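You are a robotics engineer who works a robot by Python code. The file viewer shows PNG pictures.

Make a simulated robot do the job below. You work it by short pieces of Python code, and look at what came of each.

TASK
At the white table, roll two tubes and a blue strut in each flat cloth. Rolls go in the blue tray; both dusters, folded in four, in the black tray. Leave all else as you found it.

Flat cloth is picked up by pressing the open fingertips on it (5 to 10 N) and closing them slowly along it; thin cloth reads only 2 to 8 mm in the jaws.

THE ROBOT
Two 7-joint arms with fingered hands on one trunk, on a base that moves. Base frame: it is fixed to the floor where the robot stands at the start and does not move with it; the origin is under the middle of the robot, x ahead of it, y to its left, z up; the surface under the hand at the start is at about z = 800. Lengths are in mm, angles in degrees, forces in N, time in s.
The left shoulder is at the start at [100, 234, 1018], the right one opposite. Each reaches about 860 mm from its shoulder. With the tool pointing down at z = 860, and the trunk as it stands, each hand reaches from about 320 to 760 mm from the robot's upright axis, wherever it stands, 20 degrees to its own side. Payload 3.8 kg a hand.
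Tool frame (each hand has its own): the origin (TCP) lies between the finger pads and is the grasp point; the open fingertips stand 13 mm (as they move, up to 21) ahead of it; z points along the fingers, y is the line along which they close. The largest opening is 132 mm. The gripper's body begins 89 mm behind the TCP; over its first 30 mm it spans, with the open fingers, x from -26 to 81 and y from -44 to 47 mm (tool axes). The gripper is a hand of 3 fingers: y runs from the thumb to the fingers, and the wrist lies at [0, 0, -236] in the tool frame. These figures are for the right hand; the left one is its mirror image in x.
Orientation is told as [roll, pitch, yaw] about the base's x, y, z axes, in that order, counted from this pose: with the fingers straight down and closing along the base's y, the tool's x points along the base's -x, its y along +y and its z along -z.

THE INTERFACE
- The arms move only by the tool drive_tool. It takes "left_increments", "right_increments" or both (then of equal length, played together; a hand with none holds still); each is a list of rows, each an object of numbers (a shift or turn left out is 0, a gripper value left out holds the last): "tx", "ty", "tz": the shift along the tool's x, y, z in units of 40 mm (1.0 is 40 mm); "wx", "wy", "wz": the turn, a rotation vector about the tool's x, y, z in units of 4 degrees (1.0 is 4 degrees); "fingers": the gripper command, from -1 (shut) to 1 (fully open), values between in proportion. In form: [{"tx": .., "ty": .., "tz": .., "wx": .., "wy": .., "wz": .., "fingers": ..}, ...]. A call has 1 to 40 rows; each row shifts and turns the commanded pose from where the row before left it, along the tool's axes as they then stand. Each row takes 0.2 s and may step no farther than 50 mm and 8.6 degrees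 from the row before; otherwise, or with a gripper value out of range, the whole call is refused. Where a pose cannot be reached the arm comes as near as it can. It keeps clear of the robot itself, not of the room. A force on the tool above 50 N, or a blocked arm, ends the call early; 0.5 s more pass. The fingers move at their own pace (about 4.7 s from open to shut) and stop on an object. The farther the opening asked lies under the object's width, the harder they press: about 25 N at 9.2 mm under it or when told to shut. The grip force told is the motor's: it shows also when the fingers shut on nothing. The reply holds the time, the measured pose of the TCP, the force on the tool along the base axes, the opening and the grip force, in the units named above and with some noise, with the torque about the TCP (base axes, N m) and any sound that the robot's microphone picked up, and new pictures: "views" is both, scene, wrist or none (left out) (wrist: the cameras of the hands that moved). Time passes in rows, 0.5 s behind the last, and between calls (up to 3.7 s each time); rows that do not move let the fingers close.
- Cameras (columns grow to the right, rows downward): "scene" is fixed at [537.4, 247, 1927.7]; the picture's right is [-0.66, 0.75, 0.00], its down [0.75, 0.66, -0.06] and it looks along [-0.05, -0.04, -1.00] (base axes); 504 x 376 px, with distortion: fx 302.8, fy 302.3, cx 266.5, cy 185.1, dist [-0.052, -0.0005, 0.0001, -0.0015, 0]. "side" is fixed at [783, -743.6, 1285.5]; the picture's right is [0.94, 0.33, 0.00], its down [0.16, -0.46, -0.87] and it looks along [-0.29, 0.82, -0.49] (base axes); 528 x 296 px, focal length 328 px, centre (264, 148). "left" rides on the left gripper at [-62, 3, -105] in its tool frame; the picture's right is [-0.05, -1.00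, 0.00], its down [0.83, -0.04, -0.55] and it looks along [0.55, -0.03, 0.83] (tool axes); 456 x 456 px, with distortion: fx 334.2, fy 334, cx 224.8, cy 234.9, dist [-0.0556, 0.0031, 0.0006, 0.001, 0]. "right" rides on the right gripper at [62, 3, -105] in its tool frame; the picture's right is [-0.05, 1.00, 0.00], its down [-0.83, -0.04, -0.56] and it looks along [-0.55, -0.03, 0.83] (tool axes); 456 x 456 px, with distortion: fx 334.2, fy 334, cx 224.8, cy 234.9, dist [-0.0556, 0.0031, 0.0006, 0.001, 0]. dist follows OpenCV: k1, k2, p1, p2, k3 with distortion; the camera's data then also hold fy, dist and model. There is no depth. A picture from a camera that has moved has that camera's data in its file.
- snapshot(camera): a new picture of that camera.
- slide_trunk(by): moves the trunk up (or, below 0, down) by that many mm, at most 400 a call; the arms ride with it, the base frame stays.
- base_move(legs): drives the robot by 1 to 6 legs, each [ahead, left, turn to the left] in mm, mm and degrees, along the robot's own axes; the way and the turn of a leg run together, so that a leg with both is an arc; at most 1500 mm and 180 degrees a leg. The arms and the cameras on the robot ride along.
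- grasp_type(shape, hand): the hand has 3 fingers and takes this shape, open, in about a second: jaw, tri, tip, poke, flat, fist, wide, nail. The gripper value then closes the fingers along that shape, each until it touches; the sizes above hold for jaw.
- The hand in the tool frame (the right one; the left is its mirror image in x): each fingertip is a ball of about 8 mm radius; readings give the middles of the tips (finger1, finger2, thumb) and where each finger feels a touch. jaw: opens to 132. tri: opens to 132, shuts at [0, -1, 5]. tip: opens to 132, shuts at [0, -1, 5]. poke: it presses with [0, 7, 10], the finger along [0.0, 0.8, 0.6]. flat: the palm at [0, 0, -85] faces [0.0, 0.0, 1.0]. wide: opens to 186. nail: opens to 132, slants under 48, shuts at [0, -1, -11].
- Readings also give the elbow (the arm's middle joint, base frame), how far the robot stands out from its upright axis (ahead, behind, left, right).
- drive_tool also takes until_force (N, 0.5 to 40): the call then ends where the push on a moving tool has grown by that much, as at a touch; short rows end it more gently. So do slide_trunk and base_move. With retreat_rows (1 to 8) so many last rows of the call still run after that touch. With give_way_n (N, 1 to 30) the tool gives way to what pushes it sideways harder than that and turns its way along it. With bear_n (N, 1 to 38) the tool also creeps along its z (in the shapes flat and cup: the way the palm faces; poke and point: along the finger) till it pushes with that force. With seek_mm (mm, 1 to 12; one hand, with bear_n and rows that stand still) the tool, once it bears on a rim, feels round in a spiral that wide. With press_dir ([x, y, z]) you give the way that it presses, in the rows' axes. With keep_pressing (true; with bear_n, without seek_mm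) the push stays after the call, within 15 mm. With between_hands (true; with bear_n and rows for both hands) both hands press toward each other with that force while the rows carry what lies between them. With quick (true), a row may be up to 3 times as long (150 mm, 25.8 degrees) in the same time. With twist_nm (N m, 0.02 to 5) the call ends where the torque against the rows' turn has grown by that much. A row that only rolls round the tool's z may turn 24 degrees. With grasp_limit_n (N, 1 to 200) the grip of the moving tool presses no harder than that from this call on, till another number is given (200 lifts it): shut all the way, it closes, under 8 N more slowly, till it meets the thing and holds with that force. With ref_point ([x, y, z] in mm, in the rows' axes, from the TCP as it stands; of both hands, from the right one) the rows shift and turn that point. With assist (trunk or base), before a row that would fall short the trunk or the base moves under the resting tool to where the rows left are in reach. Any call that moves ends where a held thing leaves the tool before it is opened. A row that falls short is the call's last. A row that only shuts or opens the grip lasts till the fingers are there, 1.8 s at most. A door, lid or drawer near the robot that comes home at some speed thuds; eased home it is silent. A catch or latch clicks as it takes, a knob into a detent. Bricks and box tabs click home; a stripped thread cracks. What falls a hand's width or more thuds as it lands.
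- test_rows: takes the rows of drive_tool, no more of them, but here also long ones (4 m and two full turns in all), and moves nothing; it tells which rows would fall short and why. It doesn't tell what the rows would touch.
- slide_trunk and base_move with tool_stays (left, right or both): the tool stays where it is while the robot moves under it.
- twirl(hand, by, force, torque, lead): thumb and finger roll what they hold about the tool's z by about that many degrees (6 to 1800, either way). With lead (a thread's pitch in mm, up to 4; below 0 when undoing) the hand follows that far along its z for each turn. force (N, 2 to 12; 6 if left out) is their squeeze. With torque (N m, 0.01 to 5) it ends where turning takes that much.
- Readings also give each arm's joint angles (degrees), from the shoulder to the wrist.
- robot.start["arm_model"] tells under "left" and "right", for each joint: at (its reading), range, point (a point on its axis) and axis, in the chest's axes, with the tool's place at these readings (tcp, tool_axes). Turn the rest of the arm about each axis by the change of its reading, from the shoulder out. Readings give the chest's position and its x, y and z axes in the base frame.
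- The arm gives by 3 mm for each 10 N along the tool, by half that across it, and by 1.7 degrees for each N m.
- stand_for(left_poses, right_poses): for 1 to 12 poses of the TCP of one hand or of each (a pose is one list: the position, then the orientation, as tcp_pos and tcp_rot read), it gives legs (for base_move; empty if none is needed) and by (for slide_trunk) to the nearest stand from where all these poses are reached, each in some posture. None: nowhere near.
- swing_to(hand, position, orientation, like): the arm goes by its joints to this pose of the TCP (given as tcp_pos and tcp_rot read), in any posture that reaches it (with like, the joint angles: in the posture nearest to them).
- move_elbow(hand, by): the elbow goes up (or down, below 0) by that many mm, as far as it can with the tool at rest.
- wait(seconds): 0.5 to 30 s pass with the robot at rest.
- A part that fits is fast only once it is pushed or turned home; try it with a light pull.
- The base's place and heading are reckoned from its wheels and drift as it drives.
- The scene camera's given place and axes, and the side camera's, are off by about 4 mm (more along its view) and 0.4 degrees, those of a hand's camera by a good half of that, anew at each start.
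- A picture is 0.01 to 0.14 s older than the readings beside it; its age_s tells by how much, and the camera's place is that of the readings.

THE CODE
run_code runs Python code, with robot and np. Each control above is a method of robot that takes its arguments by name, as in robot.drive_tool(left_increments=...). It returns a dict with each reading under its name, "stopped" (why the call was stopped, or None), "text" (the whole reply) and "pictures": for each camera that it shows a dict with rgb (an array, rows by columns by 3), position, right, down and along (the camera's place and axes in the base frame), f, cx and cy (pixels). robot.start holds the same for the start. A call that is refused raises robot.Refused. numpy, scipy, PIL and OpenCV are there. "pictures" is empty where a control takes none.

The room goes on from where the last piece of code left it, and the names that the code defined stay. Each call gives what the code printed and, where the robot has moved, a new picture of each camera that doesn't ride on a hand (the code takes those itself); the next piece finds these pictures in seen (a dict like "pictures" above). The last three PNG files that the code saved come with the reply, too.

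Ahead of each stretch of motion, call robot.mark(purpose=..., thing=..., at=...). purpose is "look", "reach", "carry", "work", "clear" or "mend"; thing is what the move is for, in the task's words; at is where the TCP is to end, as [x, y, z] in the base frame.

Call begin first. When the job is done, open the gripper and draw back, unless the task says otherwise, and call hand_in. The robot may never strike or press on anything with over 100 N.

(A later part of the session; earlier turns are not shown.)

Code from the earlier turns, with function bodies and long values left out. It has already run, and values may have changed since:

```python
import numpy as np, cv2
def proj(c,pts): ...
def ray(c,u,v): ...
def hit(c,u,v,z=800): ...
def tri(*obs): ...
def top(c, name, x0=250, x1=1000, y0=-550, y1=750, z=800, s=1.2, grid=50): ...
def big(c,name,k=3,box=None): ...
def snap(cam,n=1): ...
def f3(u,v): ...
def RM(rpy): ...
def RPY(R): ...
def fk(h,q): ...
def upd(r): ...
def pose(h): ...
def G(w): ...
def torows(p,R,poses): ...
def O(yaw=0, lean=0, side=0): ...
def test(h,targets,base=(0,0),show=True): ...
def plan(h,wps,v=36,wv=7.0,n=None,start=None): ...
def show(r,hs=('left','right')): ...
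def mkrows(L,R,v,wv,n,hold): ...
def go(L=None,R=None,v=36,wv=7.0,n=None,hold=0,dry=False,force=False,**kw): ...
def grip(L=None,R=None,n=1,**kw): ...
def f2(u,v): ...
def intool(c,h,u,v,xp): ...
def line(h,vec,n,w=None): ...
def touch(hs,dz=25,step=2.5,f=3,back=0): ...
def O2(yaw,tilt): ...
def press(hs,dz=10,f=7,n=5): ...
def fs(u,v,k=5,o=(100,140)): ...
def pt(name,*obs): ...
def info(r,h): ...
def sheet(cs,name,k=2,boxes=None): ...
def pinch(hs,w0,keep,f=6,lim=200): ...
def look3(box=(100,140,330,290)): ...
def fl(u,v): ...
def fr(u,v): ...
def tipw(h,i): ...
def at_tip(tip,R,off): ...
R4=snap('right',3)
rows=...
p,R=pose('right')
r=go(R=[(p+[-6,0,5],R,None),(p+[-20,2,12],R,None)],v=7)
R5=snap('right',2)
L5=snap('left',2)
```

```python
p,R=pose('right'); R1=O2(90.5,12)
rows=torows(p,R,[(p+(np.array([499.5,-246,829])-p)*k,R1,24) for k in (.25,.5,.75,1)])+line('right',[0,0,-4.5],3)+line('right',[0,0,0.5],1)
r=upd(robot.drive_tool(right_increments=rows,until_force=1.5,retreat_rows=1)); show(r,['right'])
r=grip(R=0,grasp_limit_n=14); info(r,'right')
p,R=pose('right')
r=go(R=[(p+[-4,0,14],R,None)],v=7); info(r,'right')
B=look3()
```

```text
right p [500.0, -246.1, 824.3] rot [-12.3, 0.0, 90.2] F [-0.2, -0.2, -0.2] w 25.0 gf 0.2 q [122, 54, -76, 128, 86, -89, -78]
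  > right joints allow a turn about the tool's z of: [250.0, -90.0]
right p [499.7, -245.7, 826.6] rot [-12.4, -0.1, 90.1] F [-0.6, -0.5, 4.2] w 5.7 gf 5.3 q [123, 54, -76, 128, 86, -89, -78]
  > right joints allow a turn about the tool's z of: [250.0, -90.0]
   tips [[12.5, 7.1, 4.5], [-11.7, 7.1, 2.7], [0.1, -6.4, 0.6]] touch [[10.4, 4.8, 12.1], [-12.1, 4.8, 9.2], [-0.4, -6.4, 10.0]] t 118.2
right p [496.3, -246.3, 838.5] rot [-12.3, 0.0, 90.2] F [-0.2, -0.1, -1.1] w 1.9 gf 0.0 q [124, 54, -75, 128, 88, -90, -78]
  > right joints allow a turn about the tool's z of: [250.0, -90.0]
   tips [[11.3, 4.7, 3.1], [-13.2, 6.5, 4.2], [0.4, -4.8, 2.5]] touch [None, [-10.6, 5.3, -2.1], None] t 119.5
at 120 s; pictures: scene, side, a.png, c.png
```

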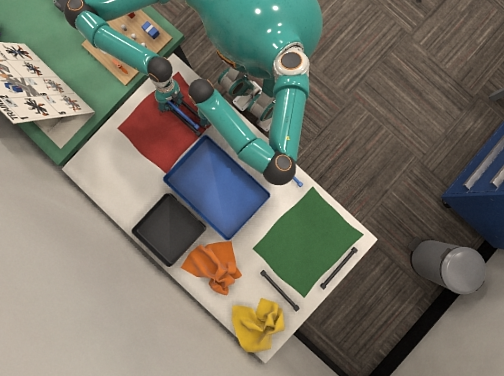

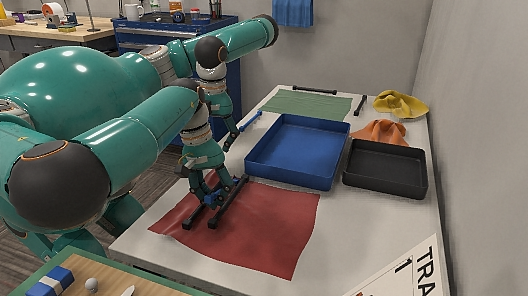

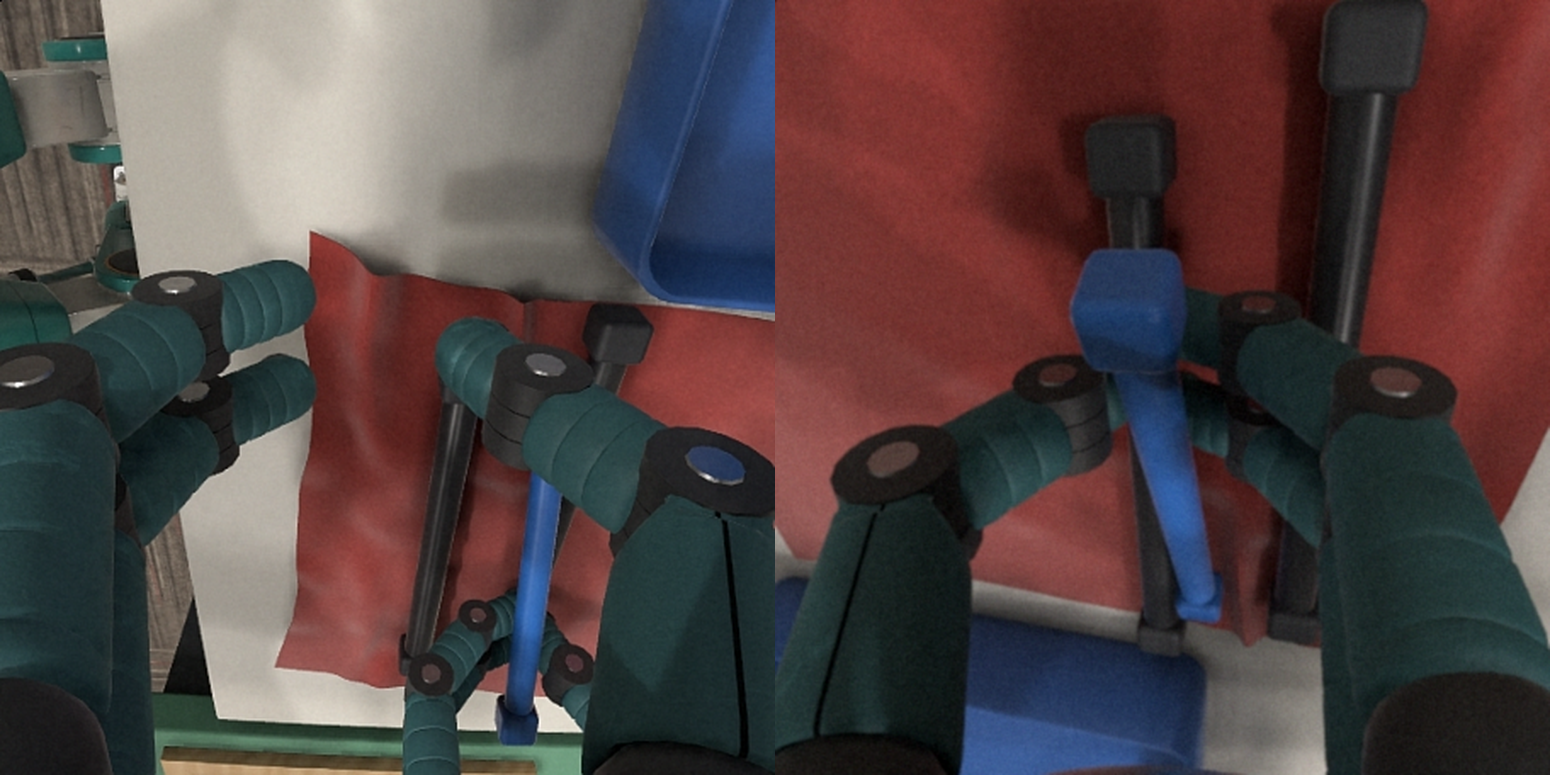

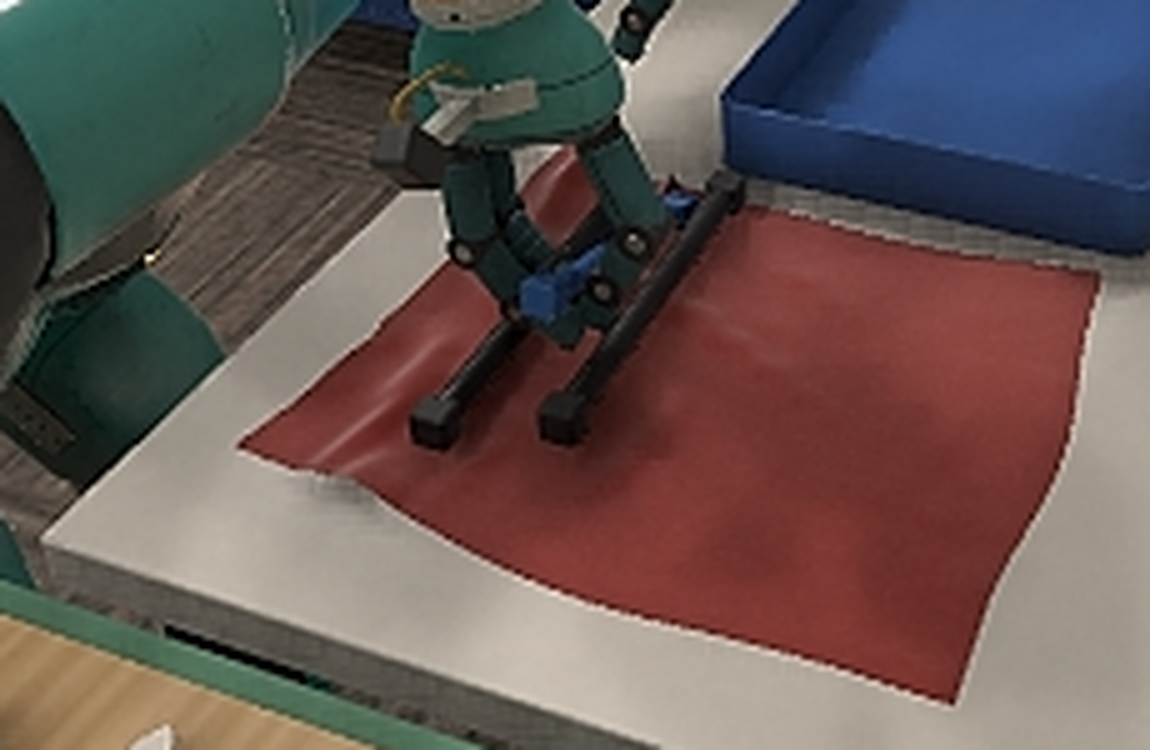

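```python
go(R=[([486,-246,835],O2(88,5),None),([481,-246,828.5],O2(87,0),None)],v=6)
grip(R=17)
robot.mark(purpose='mend',thing='far tube, lying off centre',at=[500,-114,813])
go(R=[([481,-247,856],O2(87,0),20),([440,-300,870],O2(87,0),20)],L=[([470,-105,872],O2(88,0),28),([498,-114,848],O2(88,0),28)],v=25)
L5=snap('left',2); big(L5,'a.png',2); top(L5,'b.png',380,580,-380,-60,812,3,20)
R5=snap('right',2); top(R5,'c.png',350,580,-380,-60,806,3,20)
```

```text
right p [481.0, -246.0, 828.7] rot [0.1, -0.1, 87.1] F [-0.3, -0.2, -0.4] w 0.0 gf 6.2 q [121, 54, -73, 122, 98, -89, -82]
  > right joints allow a turn about the tool's z of: [260.0, -90.0]
right p [481.1, -246.0, 829.0] rot [0.1, -0.1, 87.1] F [-0.2, -0.3, -0.1] w 16.6 gf 0.0 q [121, 54, -73, 122, 98, -89, -82]
  > right joints allow a turn about the tool's z of: [260.0, -90.0]
left p [497.4, -113.6, 848.1] rot [0.1, -0.1, 88.2] F [0.2, -0.3, 0.1] w 28.1 gf 0.1 q [123, 60, -75, 121, -79, 89, 87]
right p [439.4, -300.3, 869.5] rot [-0.1, -0.2, 87.1] F [0.2, -0.2, -0.2] w 20.2 gf 0.0 q [123, 65, -68, 134, 106, -91, -80]
  > left joints allow a turn about the tool's z of: [260.0, -90.0]
  > right joints allow a turn about the tool's z of: [260.0, -90.0]
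at 123 s; pictures: scene, side, a.png, b.png, c.png
```

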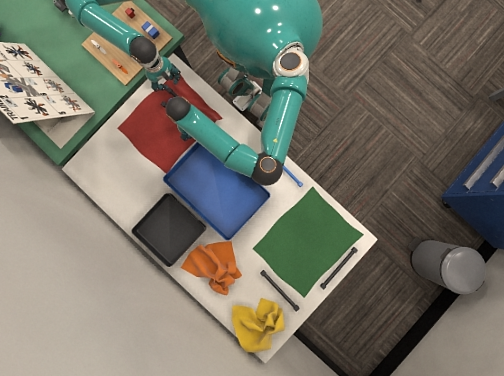

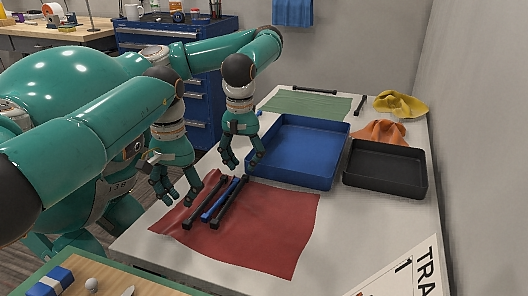

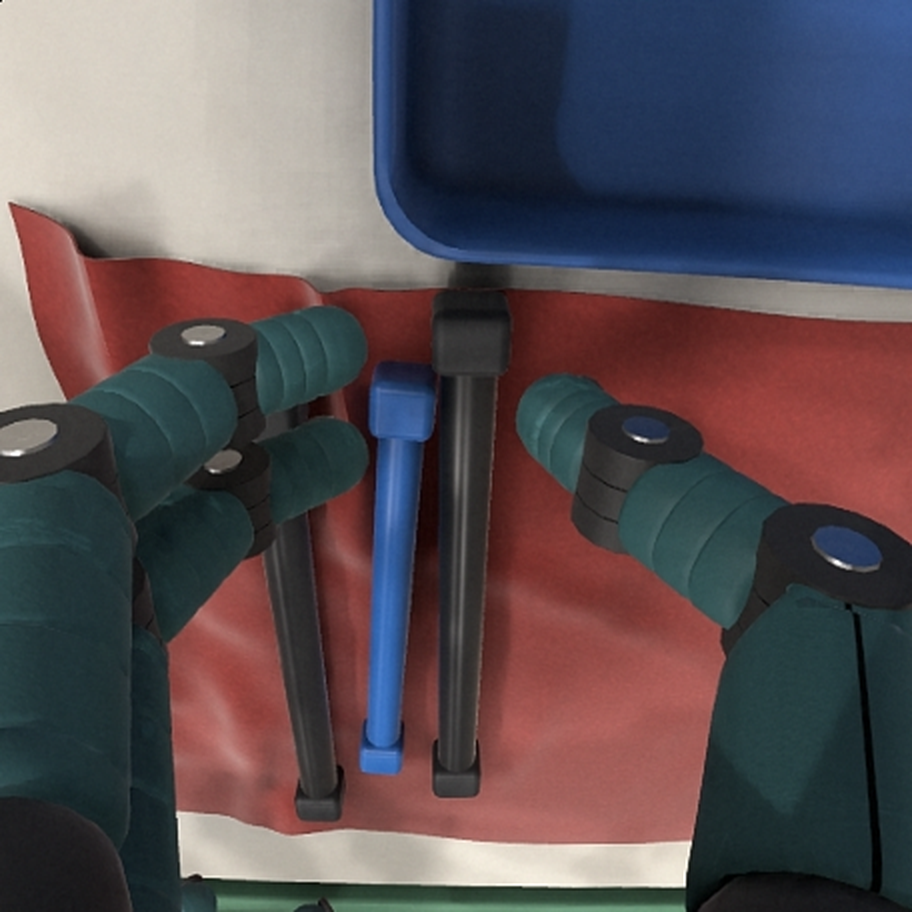

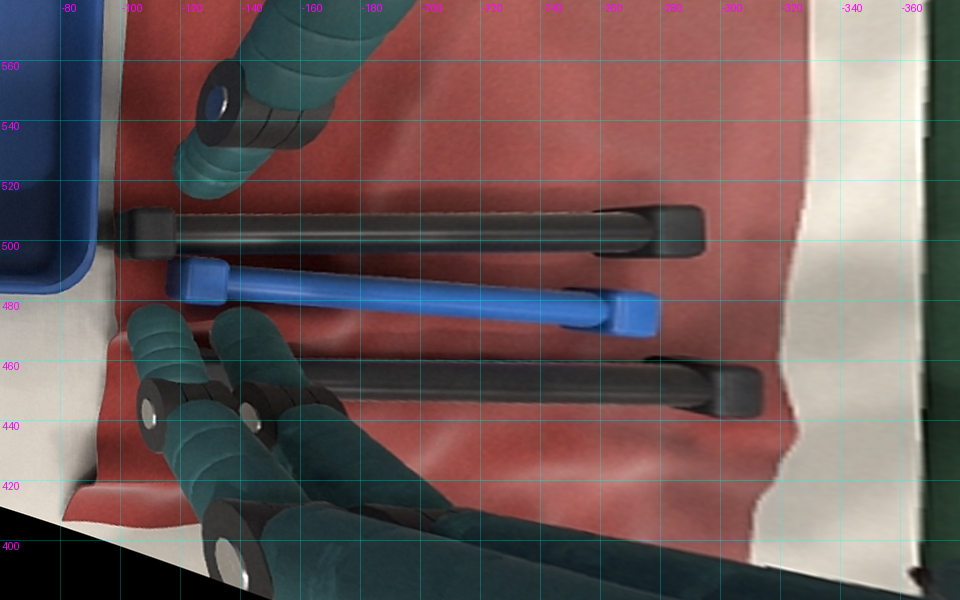

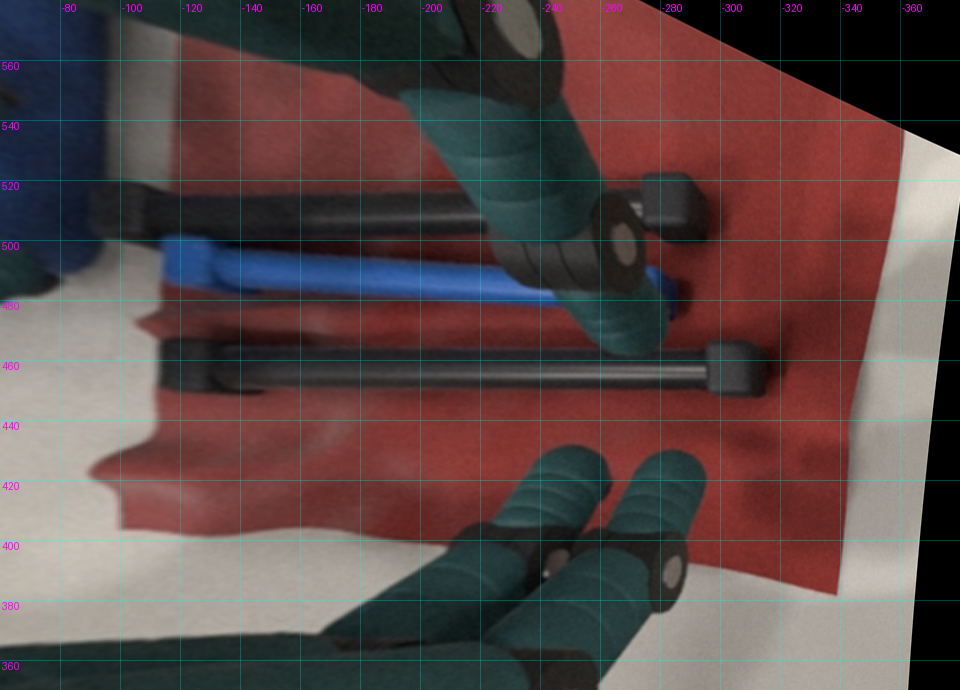

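```python
go(L=[([470,-105,865],O2(88,0),20),([425,-100,860],O2(88,0),20)],R=[([490,-262,865],O2(90,-8),18),([510,-250,842],O2(90,-10),18)],v=25)
R5=snap('right',3); big(R5,'a.png',2); top(R5,'c.png',450,550,-320,-160,811,6,10)
```

```text
left p [425.0, -100.4, 860.4] rot [-0.1, 0.1, 87.7] F [0.1, 0.0, -0.2] w 21.0 gf 0.0 q [125, 63, -72, 135, -74, 88, 98]
right p [510.0, -250.0, 841.1] rot [10.1, 0.3, 90.0] F [-0.4, 0.0, -0.4] w 18.1 gf 0.0 q [120, 52, -73, 107, 107, -93, -97]
  > left joints allow a turn about the tool's z of: [270.0, -80.0]
  > right joints allow a turn about the tool's z of: [300.0, -70.0]
at 125 s; pictures: scene, side, a.png, c.png
```

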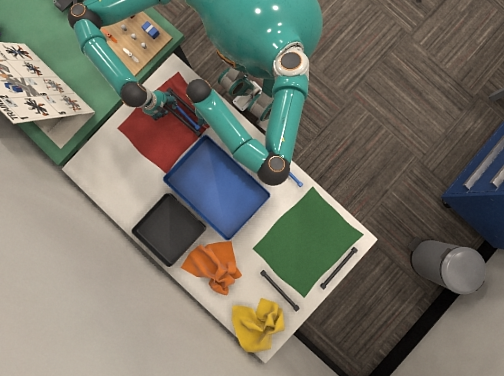

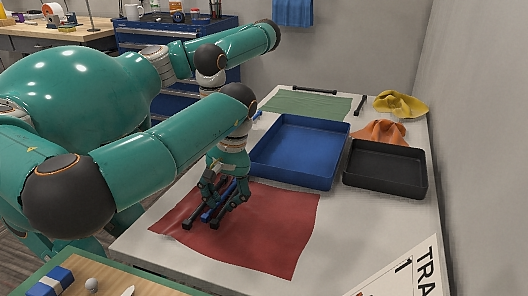

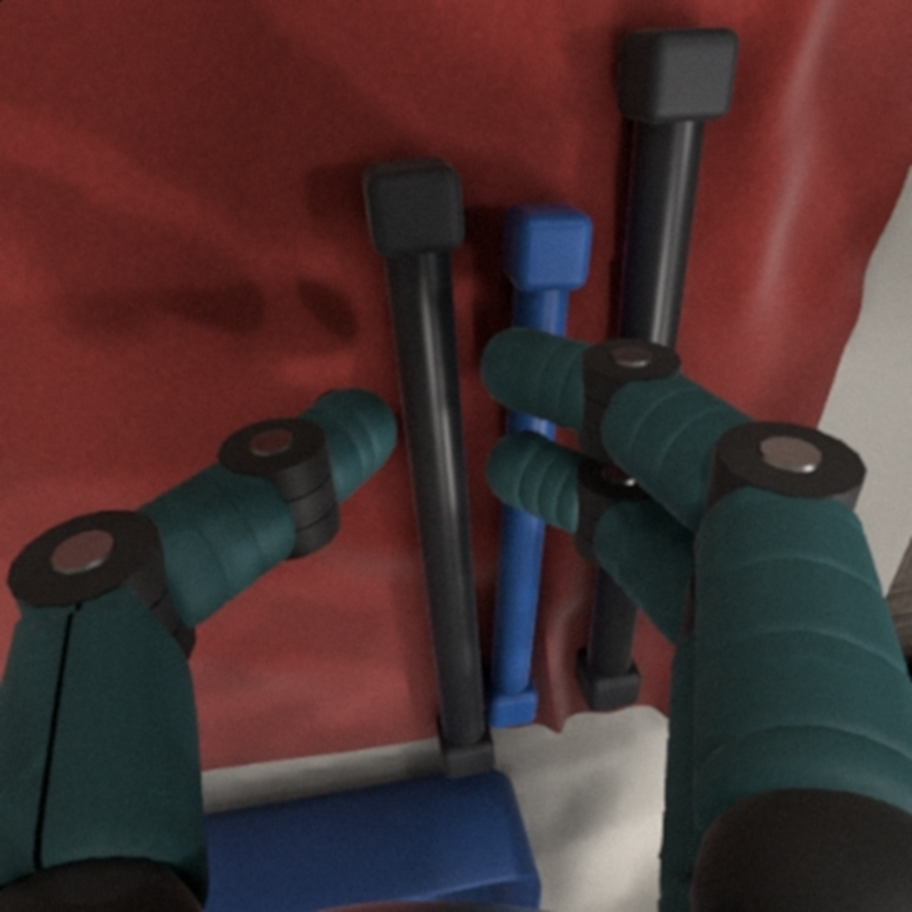

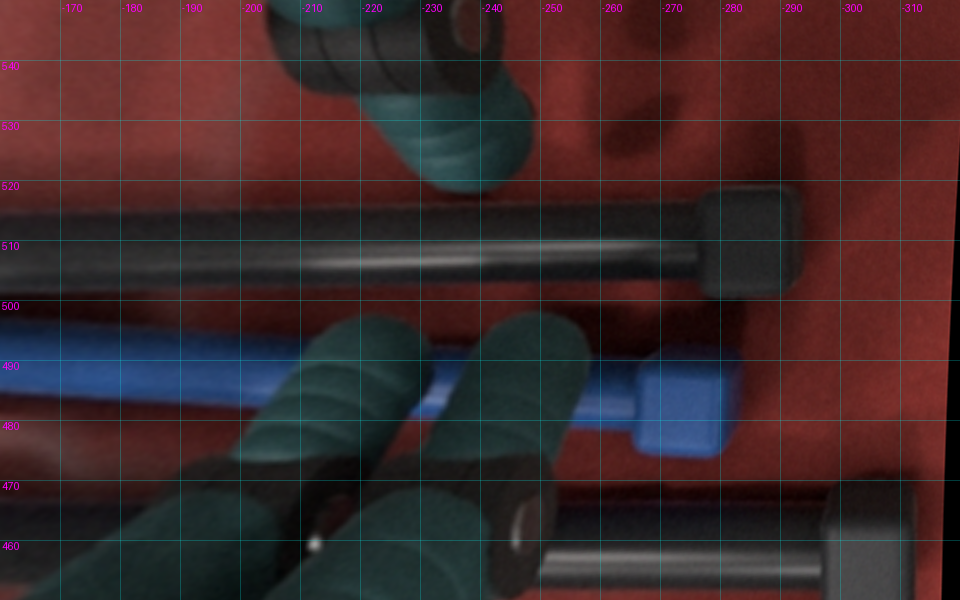

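```python
R1=O2(90.7,-4)
go(R=[([514,-245,828],R1,18),([515,-245,824.5],R1,18),([518,-245,820.5],R1,18),([520,-245,817.5],R1,18)],v=4)
r=grip(R=0,grasp_limit_n=14); info(r,'right')
p,R=pose('right')
r=go(R=[(p+[0,0,12],R,None)],v=7); info(r,'right')
B=look3()
```

```text
right p [521.0, -245.0, 818.4] rot [4.2, -0.1, 90.3] F [-0.8, 0.1, 0.2] w 18.5 gf 0.1 q [119, 52, -74, 110, 100, -90, -95]
  > right joints allow a turn about the tool's z of: [270.0, -70.0]
right p [521.1, -245.2, 818.3] rot [4.2, -0.1, 90.3] F [-0.7, -0.1, -0.2] w 10.3 gf 14.0 q [119, 52, -74, 110, 100, -90, -95]
  > right joints allow a turn about the tool's z of: [270.0, -70.0]
   tips [[11.5, 12.6, 4.6], [-11.6, 11.1, 4.8], [0.4, -12.8, 3.8]] touch [[12.4, 7.2, 6.5], [-11.3, 6.4, 6.6], [-0.7, -7.1, 5.5]] t 127.9
right p [520.8, -245.3, 830.6] rot [4.1, -0.1, 90.3] F [-0.3, 0.1, -0.7] w 10.5 gf 14.1 q [120, 52, -73, 110, 101, -91, -95]
  > right joints allow a turn about the tool's z of: [270.0, -70.0]
   tips [[11.5, 12.6, 4.6], [-11.6, 11.1, 4.8], [0.4, -12.8, 3.8]] touch [[12.7, 6.8, 5.1], [-11.4, 5.5, 4.8], [0.3, -6.8, 5.1]] t 128.8
at 129 s; pictures: scene, side, a.png, c.png
```

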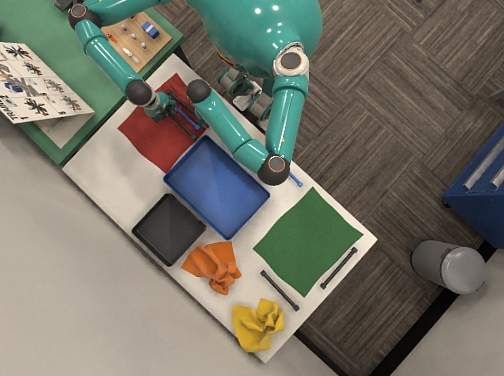

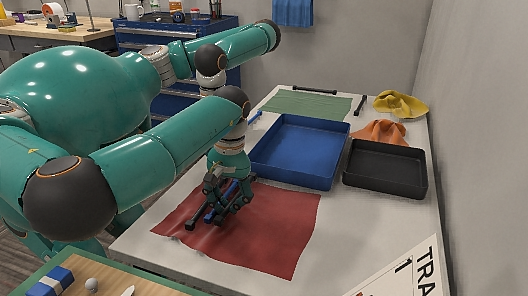

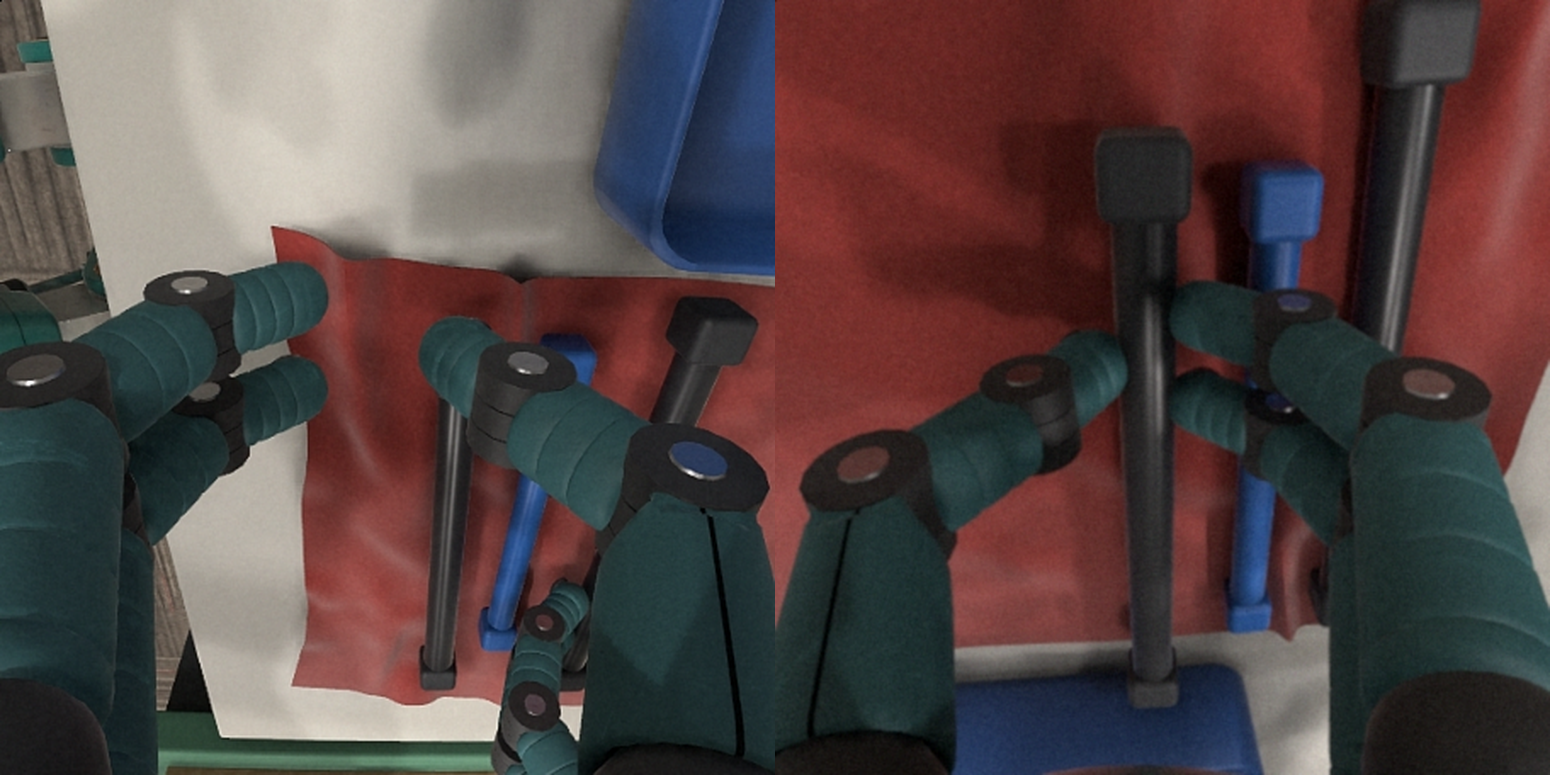

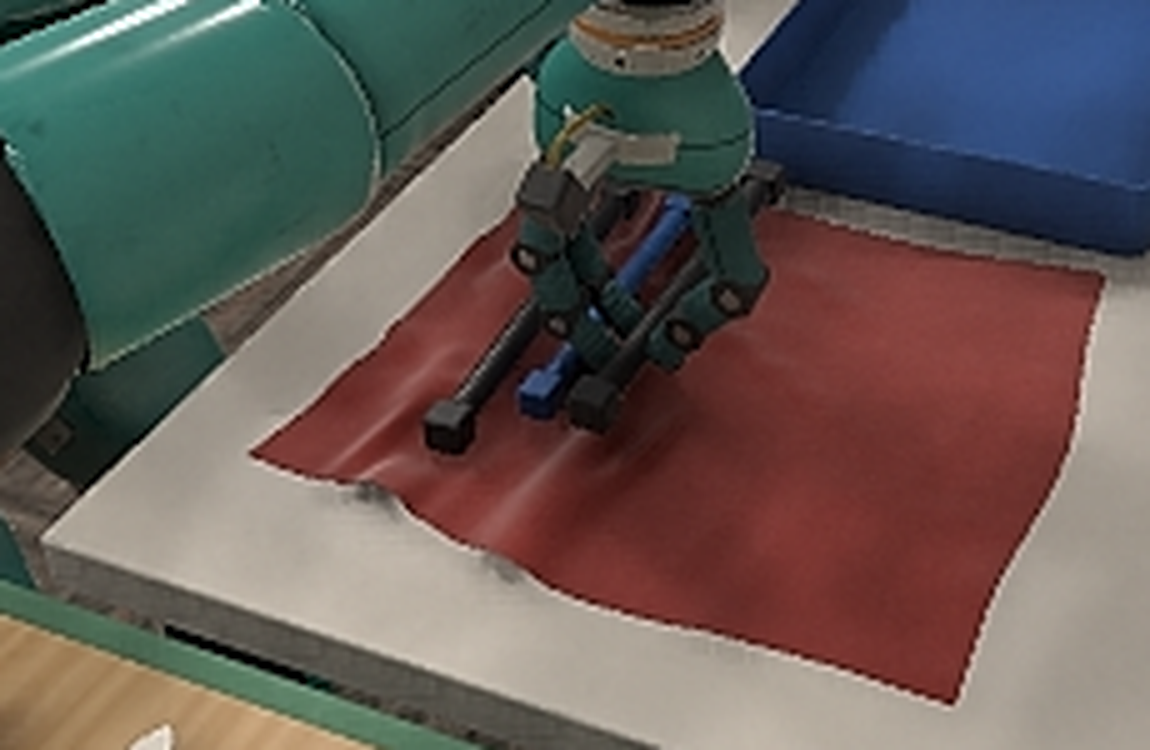

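```python
go(R=[([524,-268,828],O2(88.5,-4),None),([524.5,-271,819],O2(88,-4),None)],v=10)
grip(R=17)
robot.mark(purpose='reach',thing='near edge of the red cloth',at=[415,-215,815])
go(R=[([524,-271,850],O2(88,-3),20),([460,-280,862],O2(86,0),20),([416,-288,840],O2(84,0),20)],L=[([420,-138,838],O2(89,0),20)],v=28)
L5=snap('left',2);R5=snap('right',2)
top(L5,'a.png',360,540,-380,-60,799,3,20); top(R5,'b.png',360,540,-380,-60,803,3,20)
S1=snap('scene',3); top(S1,'c.png',330,740,-420,-60,800,2.5,20)
```

```text
right p [524.1, -270.8, 818.6] rot [3.9, 0.2, 88.1] F [0.0, 0.0, -0.5] w 10.5 gf 14.6 q [117, 56, -73, 112, 99, -90, -95]
  > right joints allow a turn about the tool's z of: [270.0, -70.0]
right p [524.0, -270.5, 819.0] rot [3.9, 0.2, 88.1] F [0.0, 0.0, -0.2] w 18.7 gf 0.0 q [117, 56, -73, 112, 99, -90, -95]
  > right joints allow a turn about the tool's z of: [270.0, -70.0]
left p [420.3, -137.5, 838.0] rot [-0.1, 0.0, 89.2] F [-0.1, 0.0, 0.0] w 21.0 gf 0.0 q [126, 55, -76, 133, -79, 86, 105]
right p [415.6, -288.4, 839.2] rot [-0.3, -0.2, 84.4] F [-0.1, -0.4, -0.3] w 20.4 gf 0.1 q [122, 62, -72, 138, 102, -88, -70]
  > left joints allow a turn about the tool's z of: [280.0, -70.0]
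  > right joints allow a turn about the tool's z of: [250.0, -100.0]
at 133 s; pictures: scene, side, a.png, b.png, c.png
```

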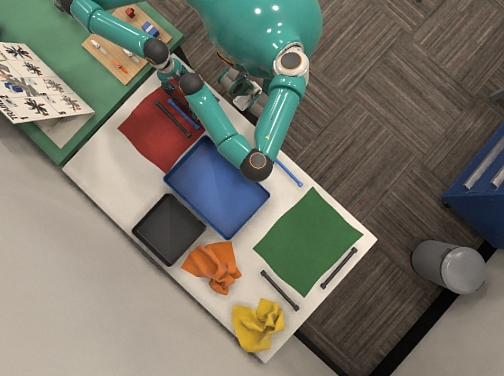

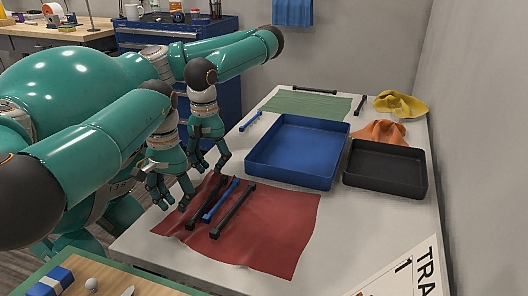

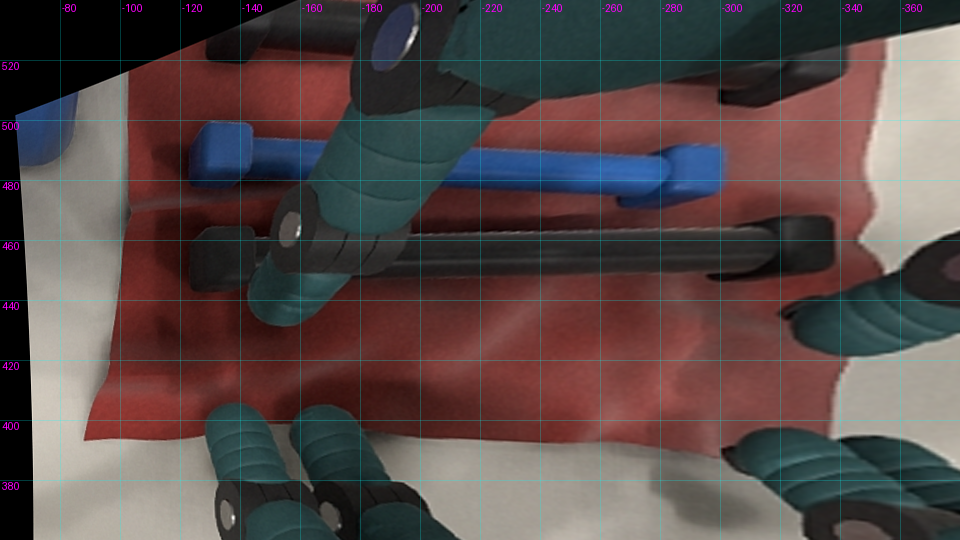

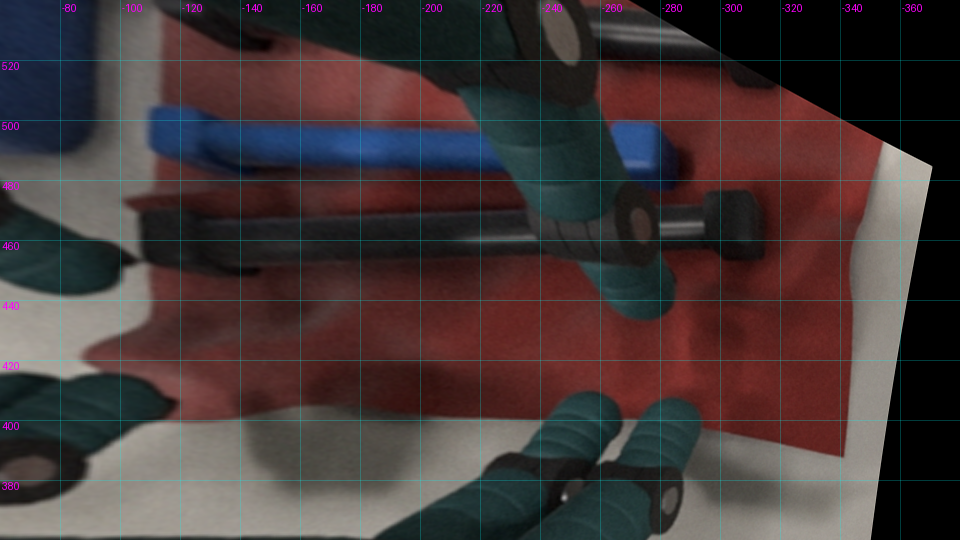

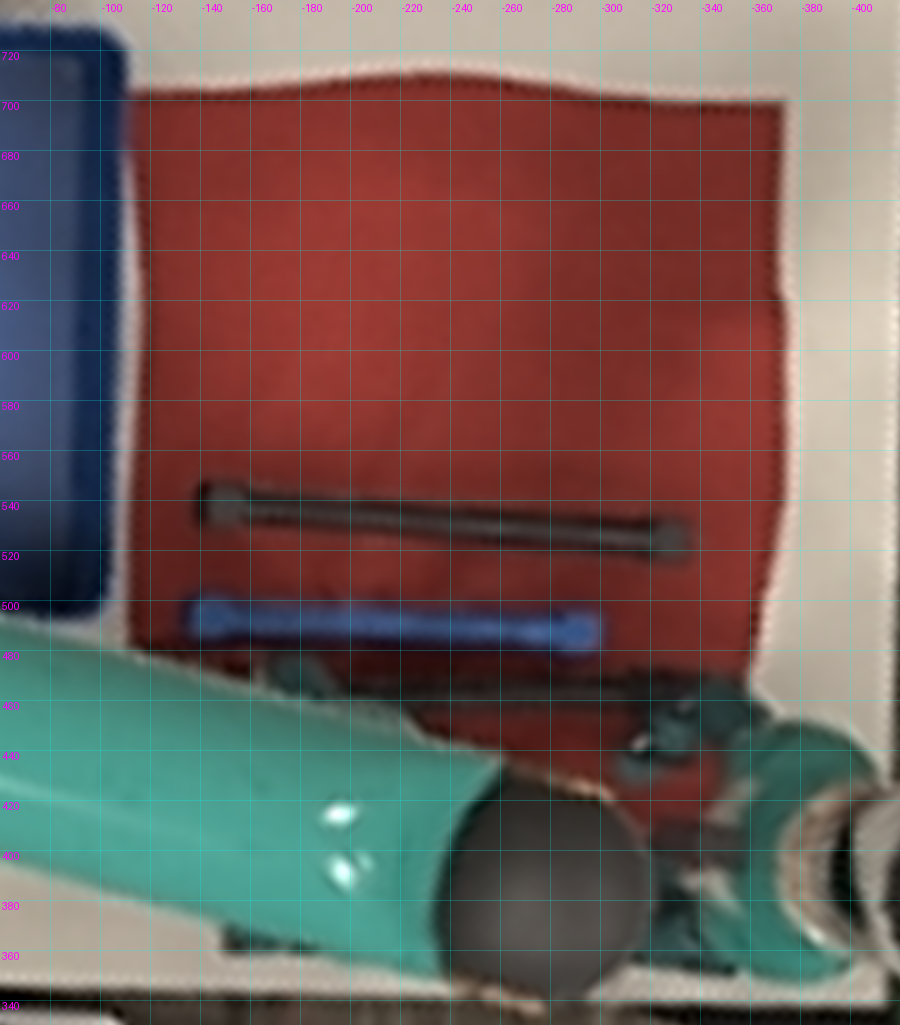

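```python
go(L=[([417,-154,819],O2(89,0),19)],R=[([417.5,-285,823],O2(86,0),19)],n=3)
r=press(['left','right'],5,6,4)
robot.mark(purpose='work',thing='pinch up the near edge of the red cloth',at=[425,-220,815])
pinch(['left','right'],19,-1)
pl,Rl=pose('left');pr,Rr=pose('right')
go(L=[(pl+[2,0,12],Rl,None)],R=[(pr+[2,0,12],Rr,None)],v=6)
B=look3()
```

```text
left p [417.1, -154.7, 818.7] rot [0.0, 0.0, 89.2] F [0.1, -0.1, 0.3] w 20.8 gf 0.1 q [124, 51, -77, 132, -82, 85, 108]
right p [418.2, -284.9, 823.3] rot [0.1, 0.2, 85.6] F [-0.1, 0.0, -0.3] w 19.9 gf 0.1 q [120, 60, -73, 137, 99, -87, -72]
  > left joints allow a turn about the tool's z of: [280.0, -60.0]
  > right joints allow a turn about the tool's z of: [250.0, -100.0]
left p [416.6, -154.4, 810.8] rot [0.0, 0.1, 89.2] F [0.2, 0.2, 4.4] w 17.4 gf 0.9 q [124, 50, -78, 132, -83, 84, 108]
right p [417.9, -284.5, 815.3] rot [0.0, 0.1, 85.6] F [-0.7, -0.3, 4.3] w 15.8 gf 1.0 q [119, 60, -74, 138, 97, -87, -71]
  > left joints allow a turn about the tool's z of: [280.0, -60.0]
  > right joints allow a turn about the tool's z of: [240.0, -100.0]
None
None
left p [425.1, -155.1, 808.7] rot [-0.1, 0.1, 89.1] F [-0.7, -1.2, 5.6] w 8.2 gf 24.9 q [123, 50, -78, 131, -84, 84, 106]
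right p [426.1, -285.2, 814.4] rot [0.1, -0.1, 85.8] F [-1.9, 0.9, 7.7] w 0.0 gf 25.0 q [118, 60, -74, 136, 97, -87, -73]
  > left joints allow a turn about the tool's z of: [270.0, -70.0]
  > right joints allow a turn about the tool's z of: [240.0, -100.0]
   tips [[-11.9, 4.6, 2.2], [12.3, 6.1, 1.6], [0.8, -4.0, 0.2]] touch None t 137.7
   tips [[11.8, -0.1, 1.8], [-12.3, 1.5, 2.3], [-0.4, 1.2, -2.2]] touch None t 137.7
left p [427.7, -154.3, 818.2] rot [-0.1, 0.0, 89.2] F [0.3, -0.9, -0.2] w 5.9 gf 25.1 q [124, 51, -77, 130, -82, 85, 105]
right p [428.9, -285.2, 823.5] rot [0.1, 0.1, 85.7] F [-0.4, 0.0, -0.4] w 0.0 gf 25.4 q [119, 61, -73, 136, 99, -88, -74]
  > left joints allow a turn about the tool's z of: [270.0, -70.0]
  > right joints allow a turn about the tool's z of: [250.0, -100.0]
at 139 s; pictures: scene, side, a.png, c.png
```

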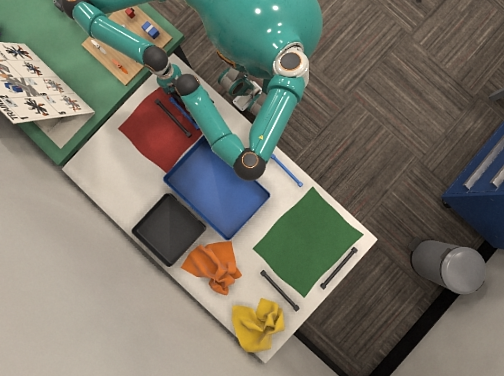

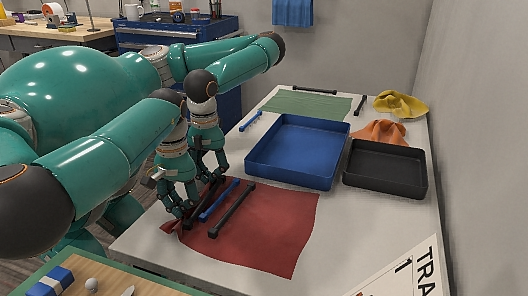

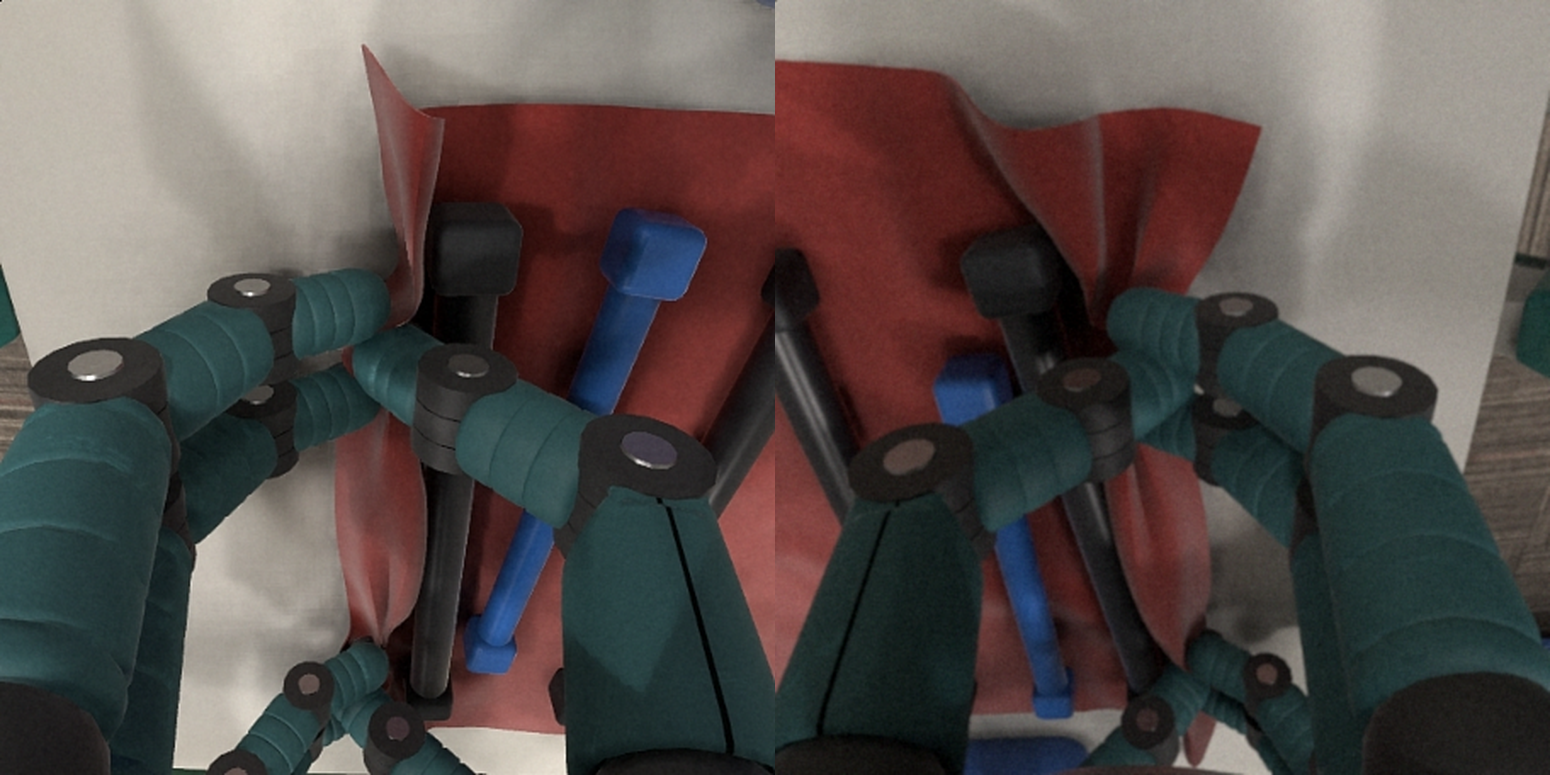

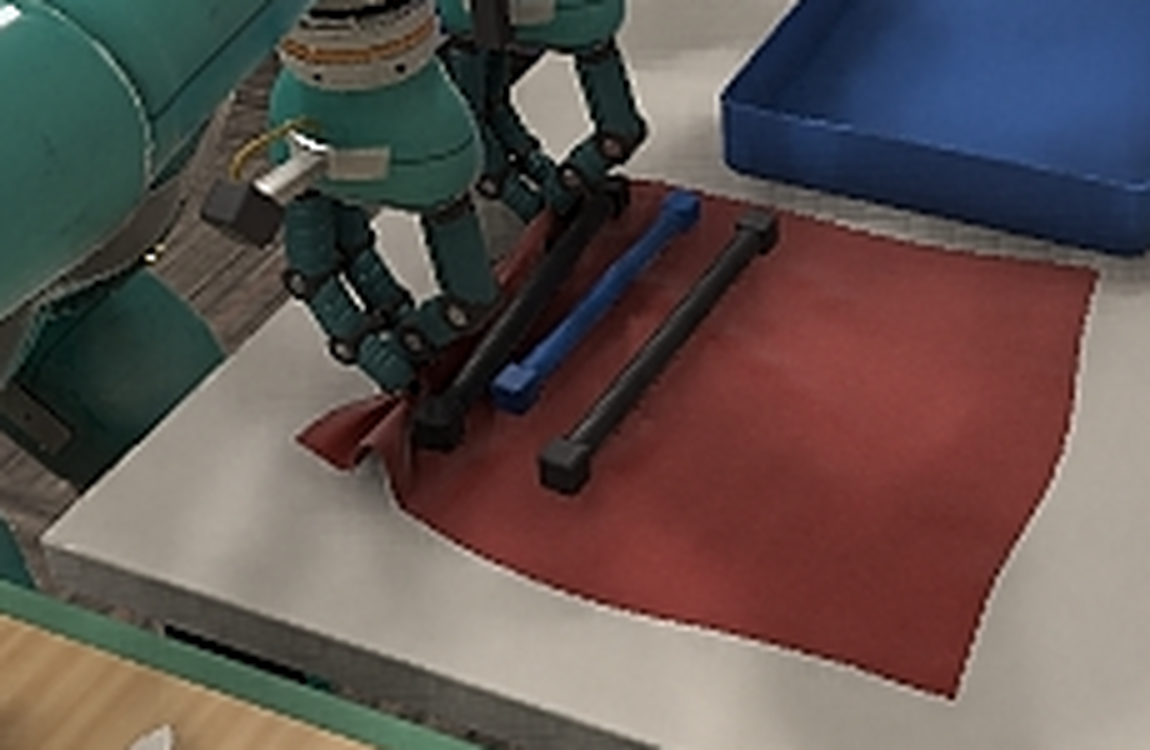

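```python
robot.mark(purpose='work',thing='roll the red cloth over the tubes and strut',at=[540,-222,838])
go(L=[([436,-155,838],O2(89,-3),None),([462,-157,850],O2(88,-9),None),([505,-160,849],O2(88,-20),None)],
   R=[([438,-285,843],O2(86,-3),None),([463,-287,855],O2(87,-9),None),([504,-290,854],O2(87,-20),None)],v=9,wv=3)
B=look3()
```

```text
left p [504.8, -161.1, 848.3] rot [19.8, -0.1, 87.6] F [0.1, -0.8, 0.2] w 5.7 gf 24.7 q [121, 46, -74, 97, -65, 97, 76]
right p [503.8, -291.1, 854.3] rot [20.2, 0.0, 87.1] F [-0.7, 0.3, -0.6] w 0.0 gf 24.9 q [118, 58, -71, 104, 116, -98, -102]
  > left joints allow a turn about the tool's z of: [250.0, -140.0]
  > right joints allow a turn about the tool's z of: [310.0, -70.0]
at 142 s; pictures: scene, side, a.png, c.png
```

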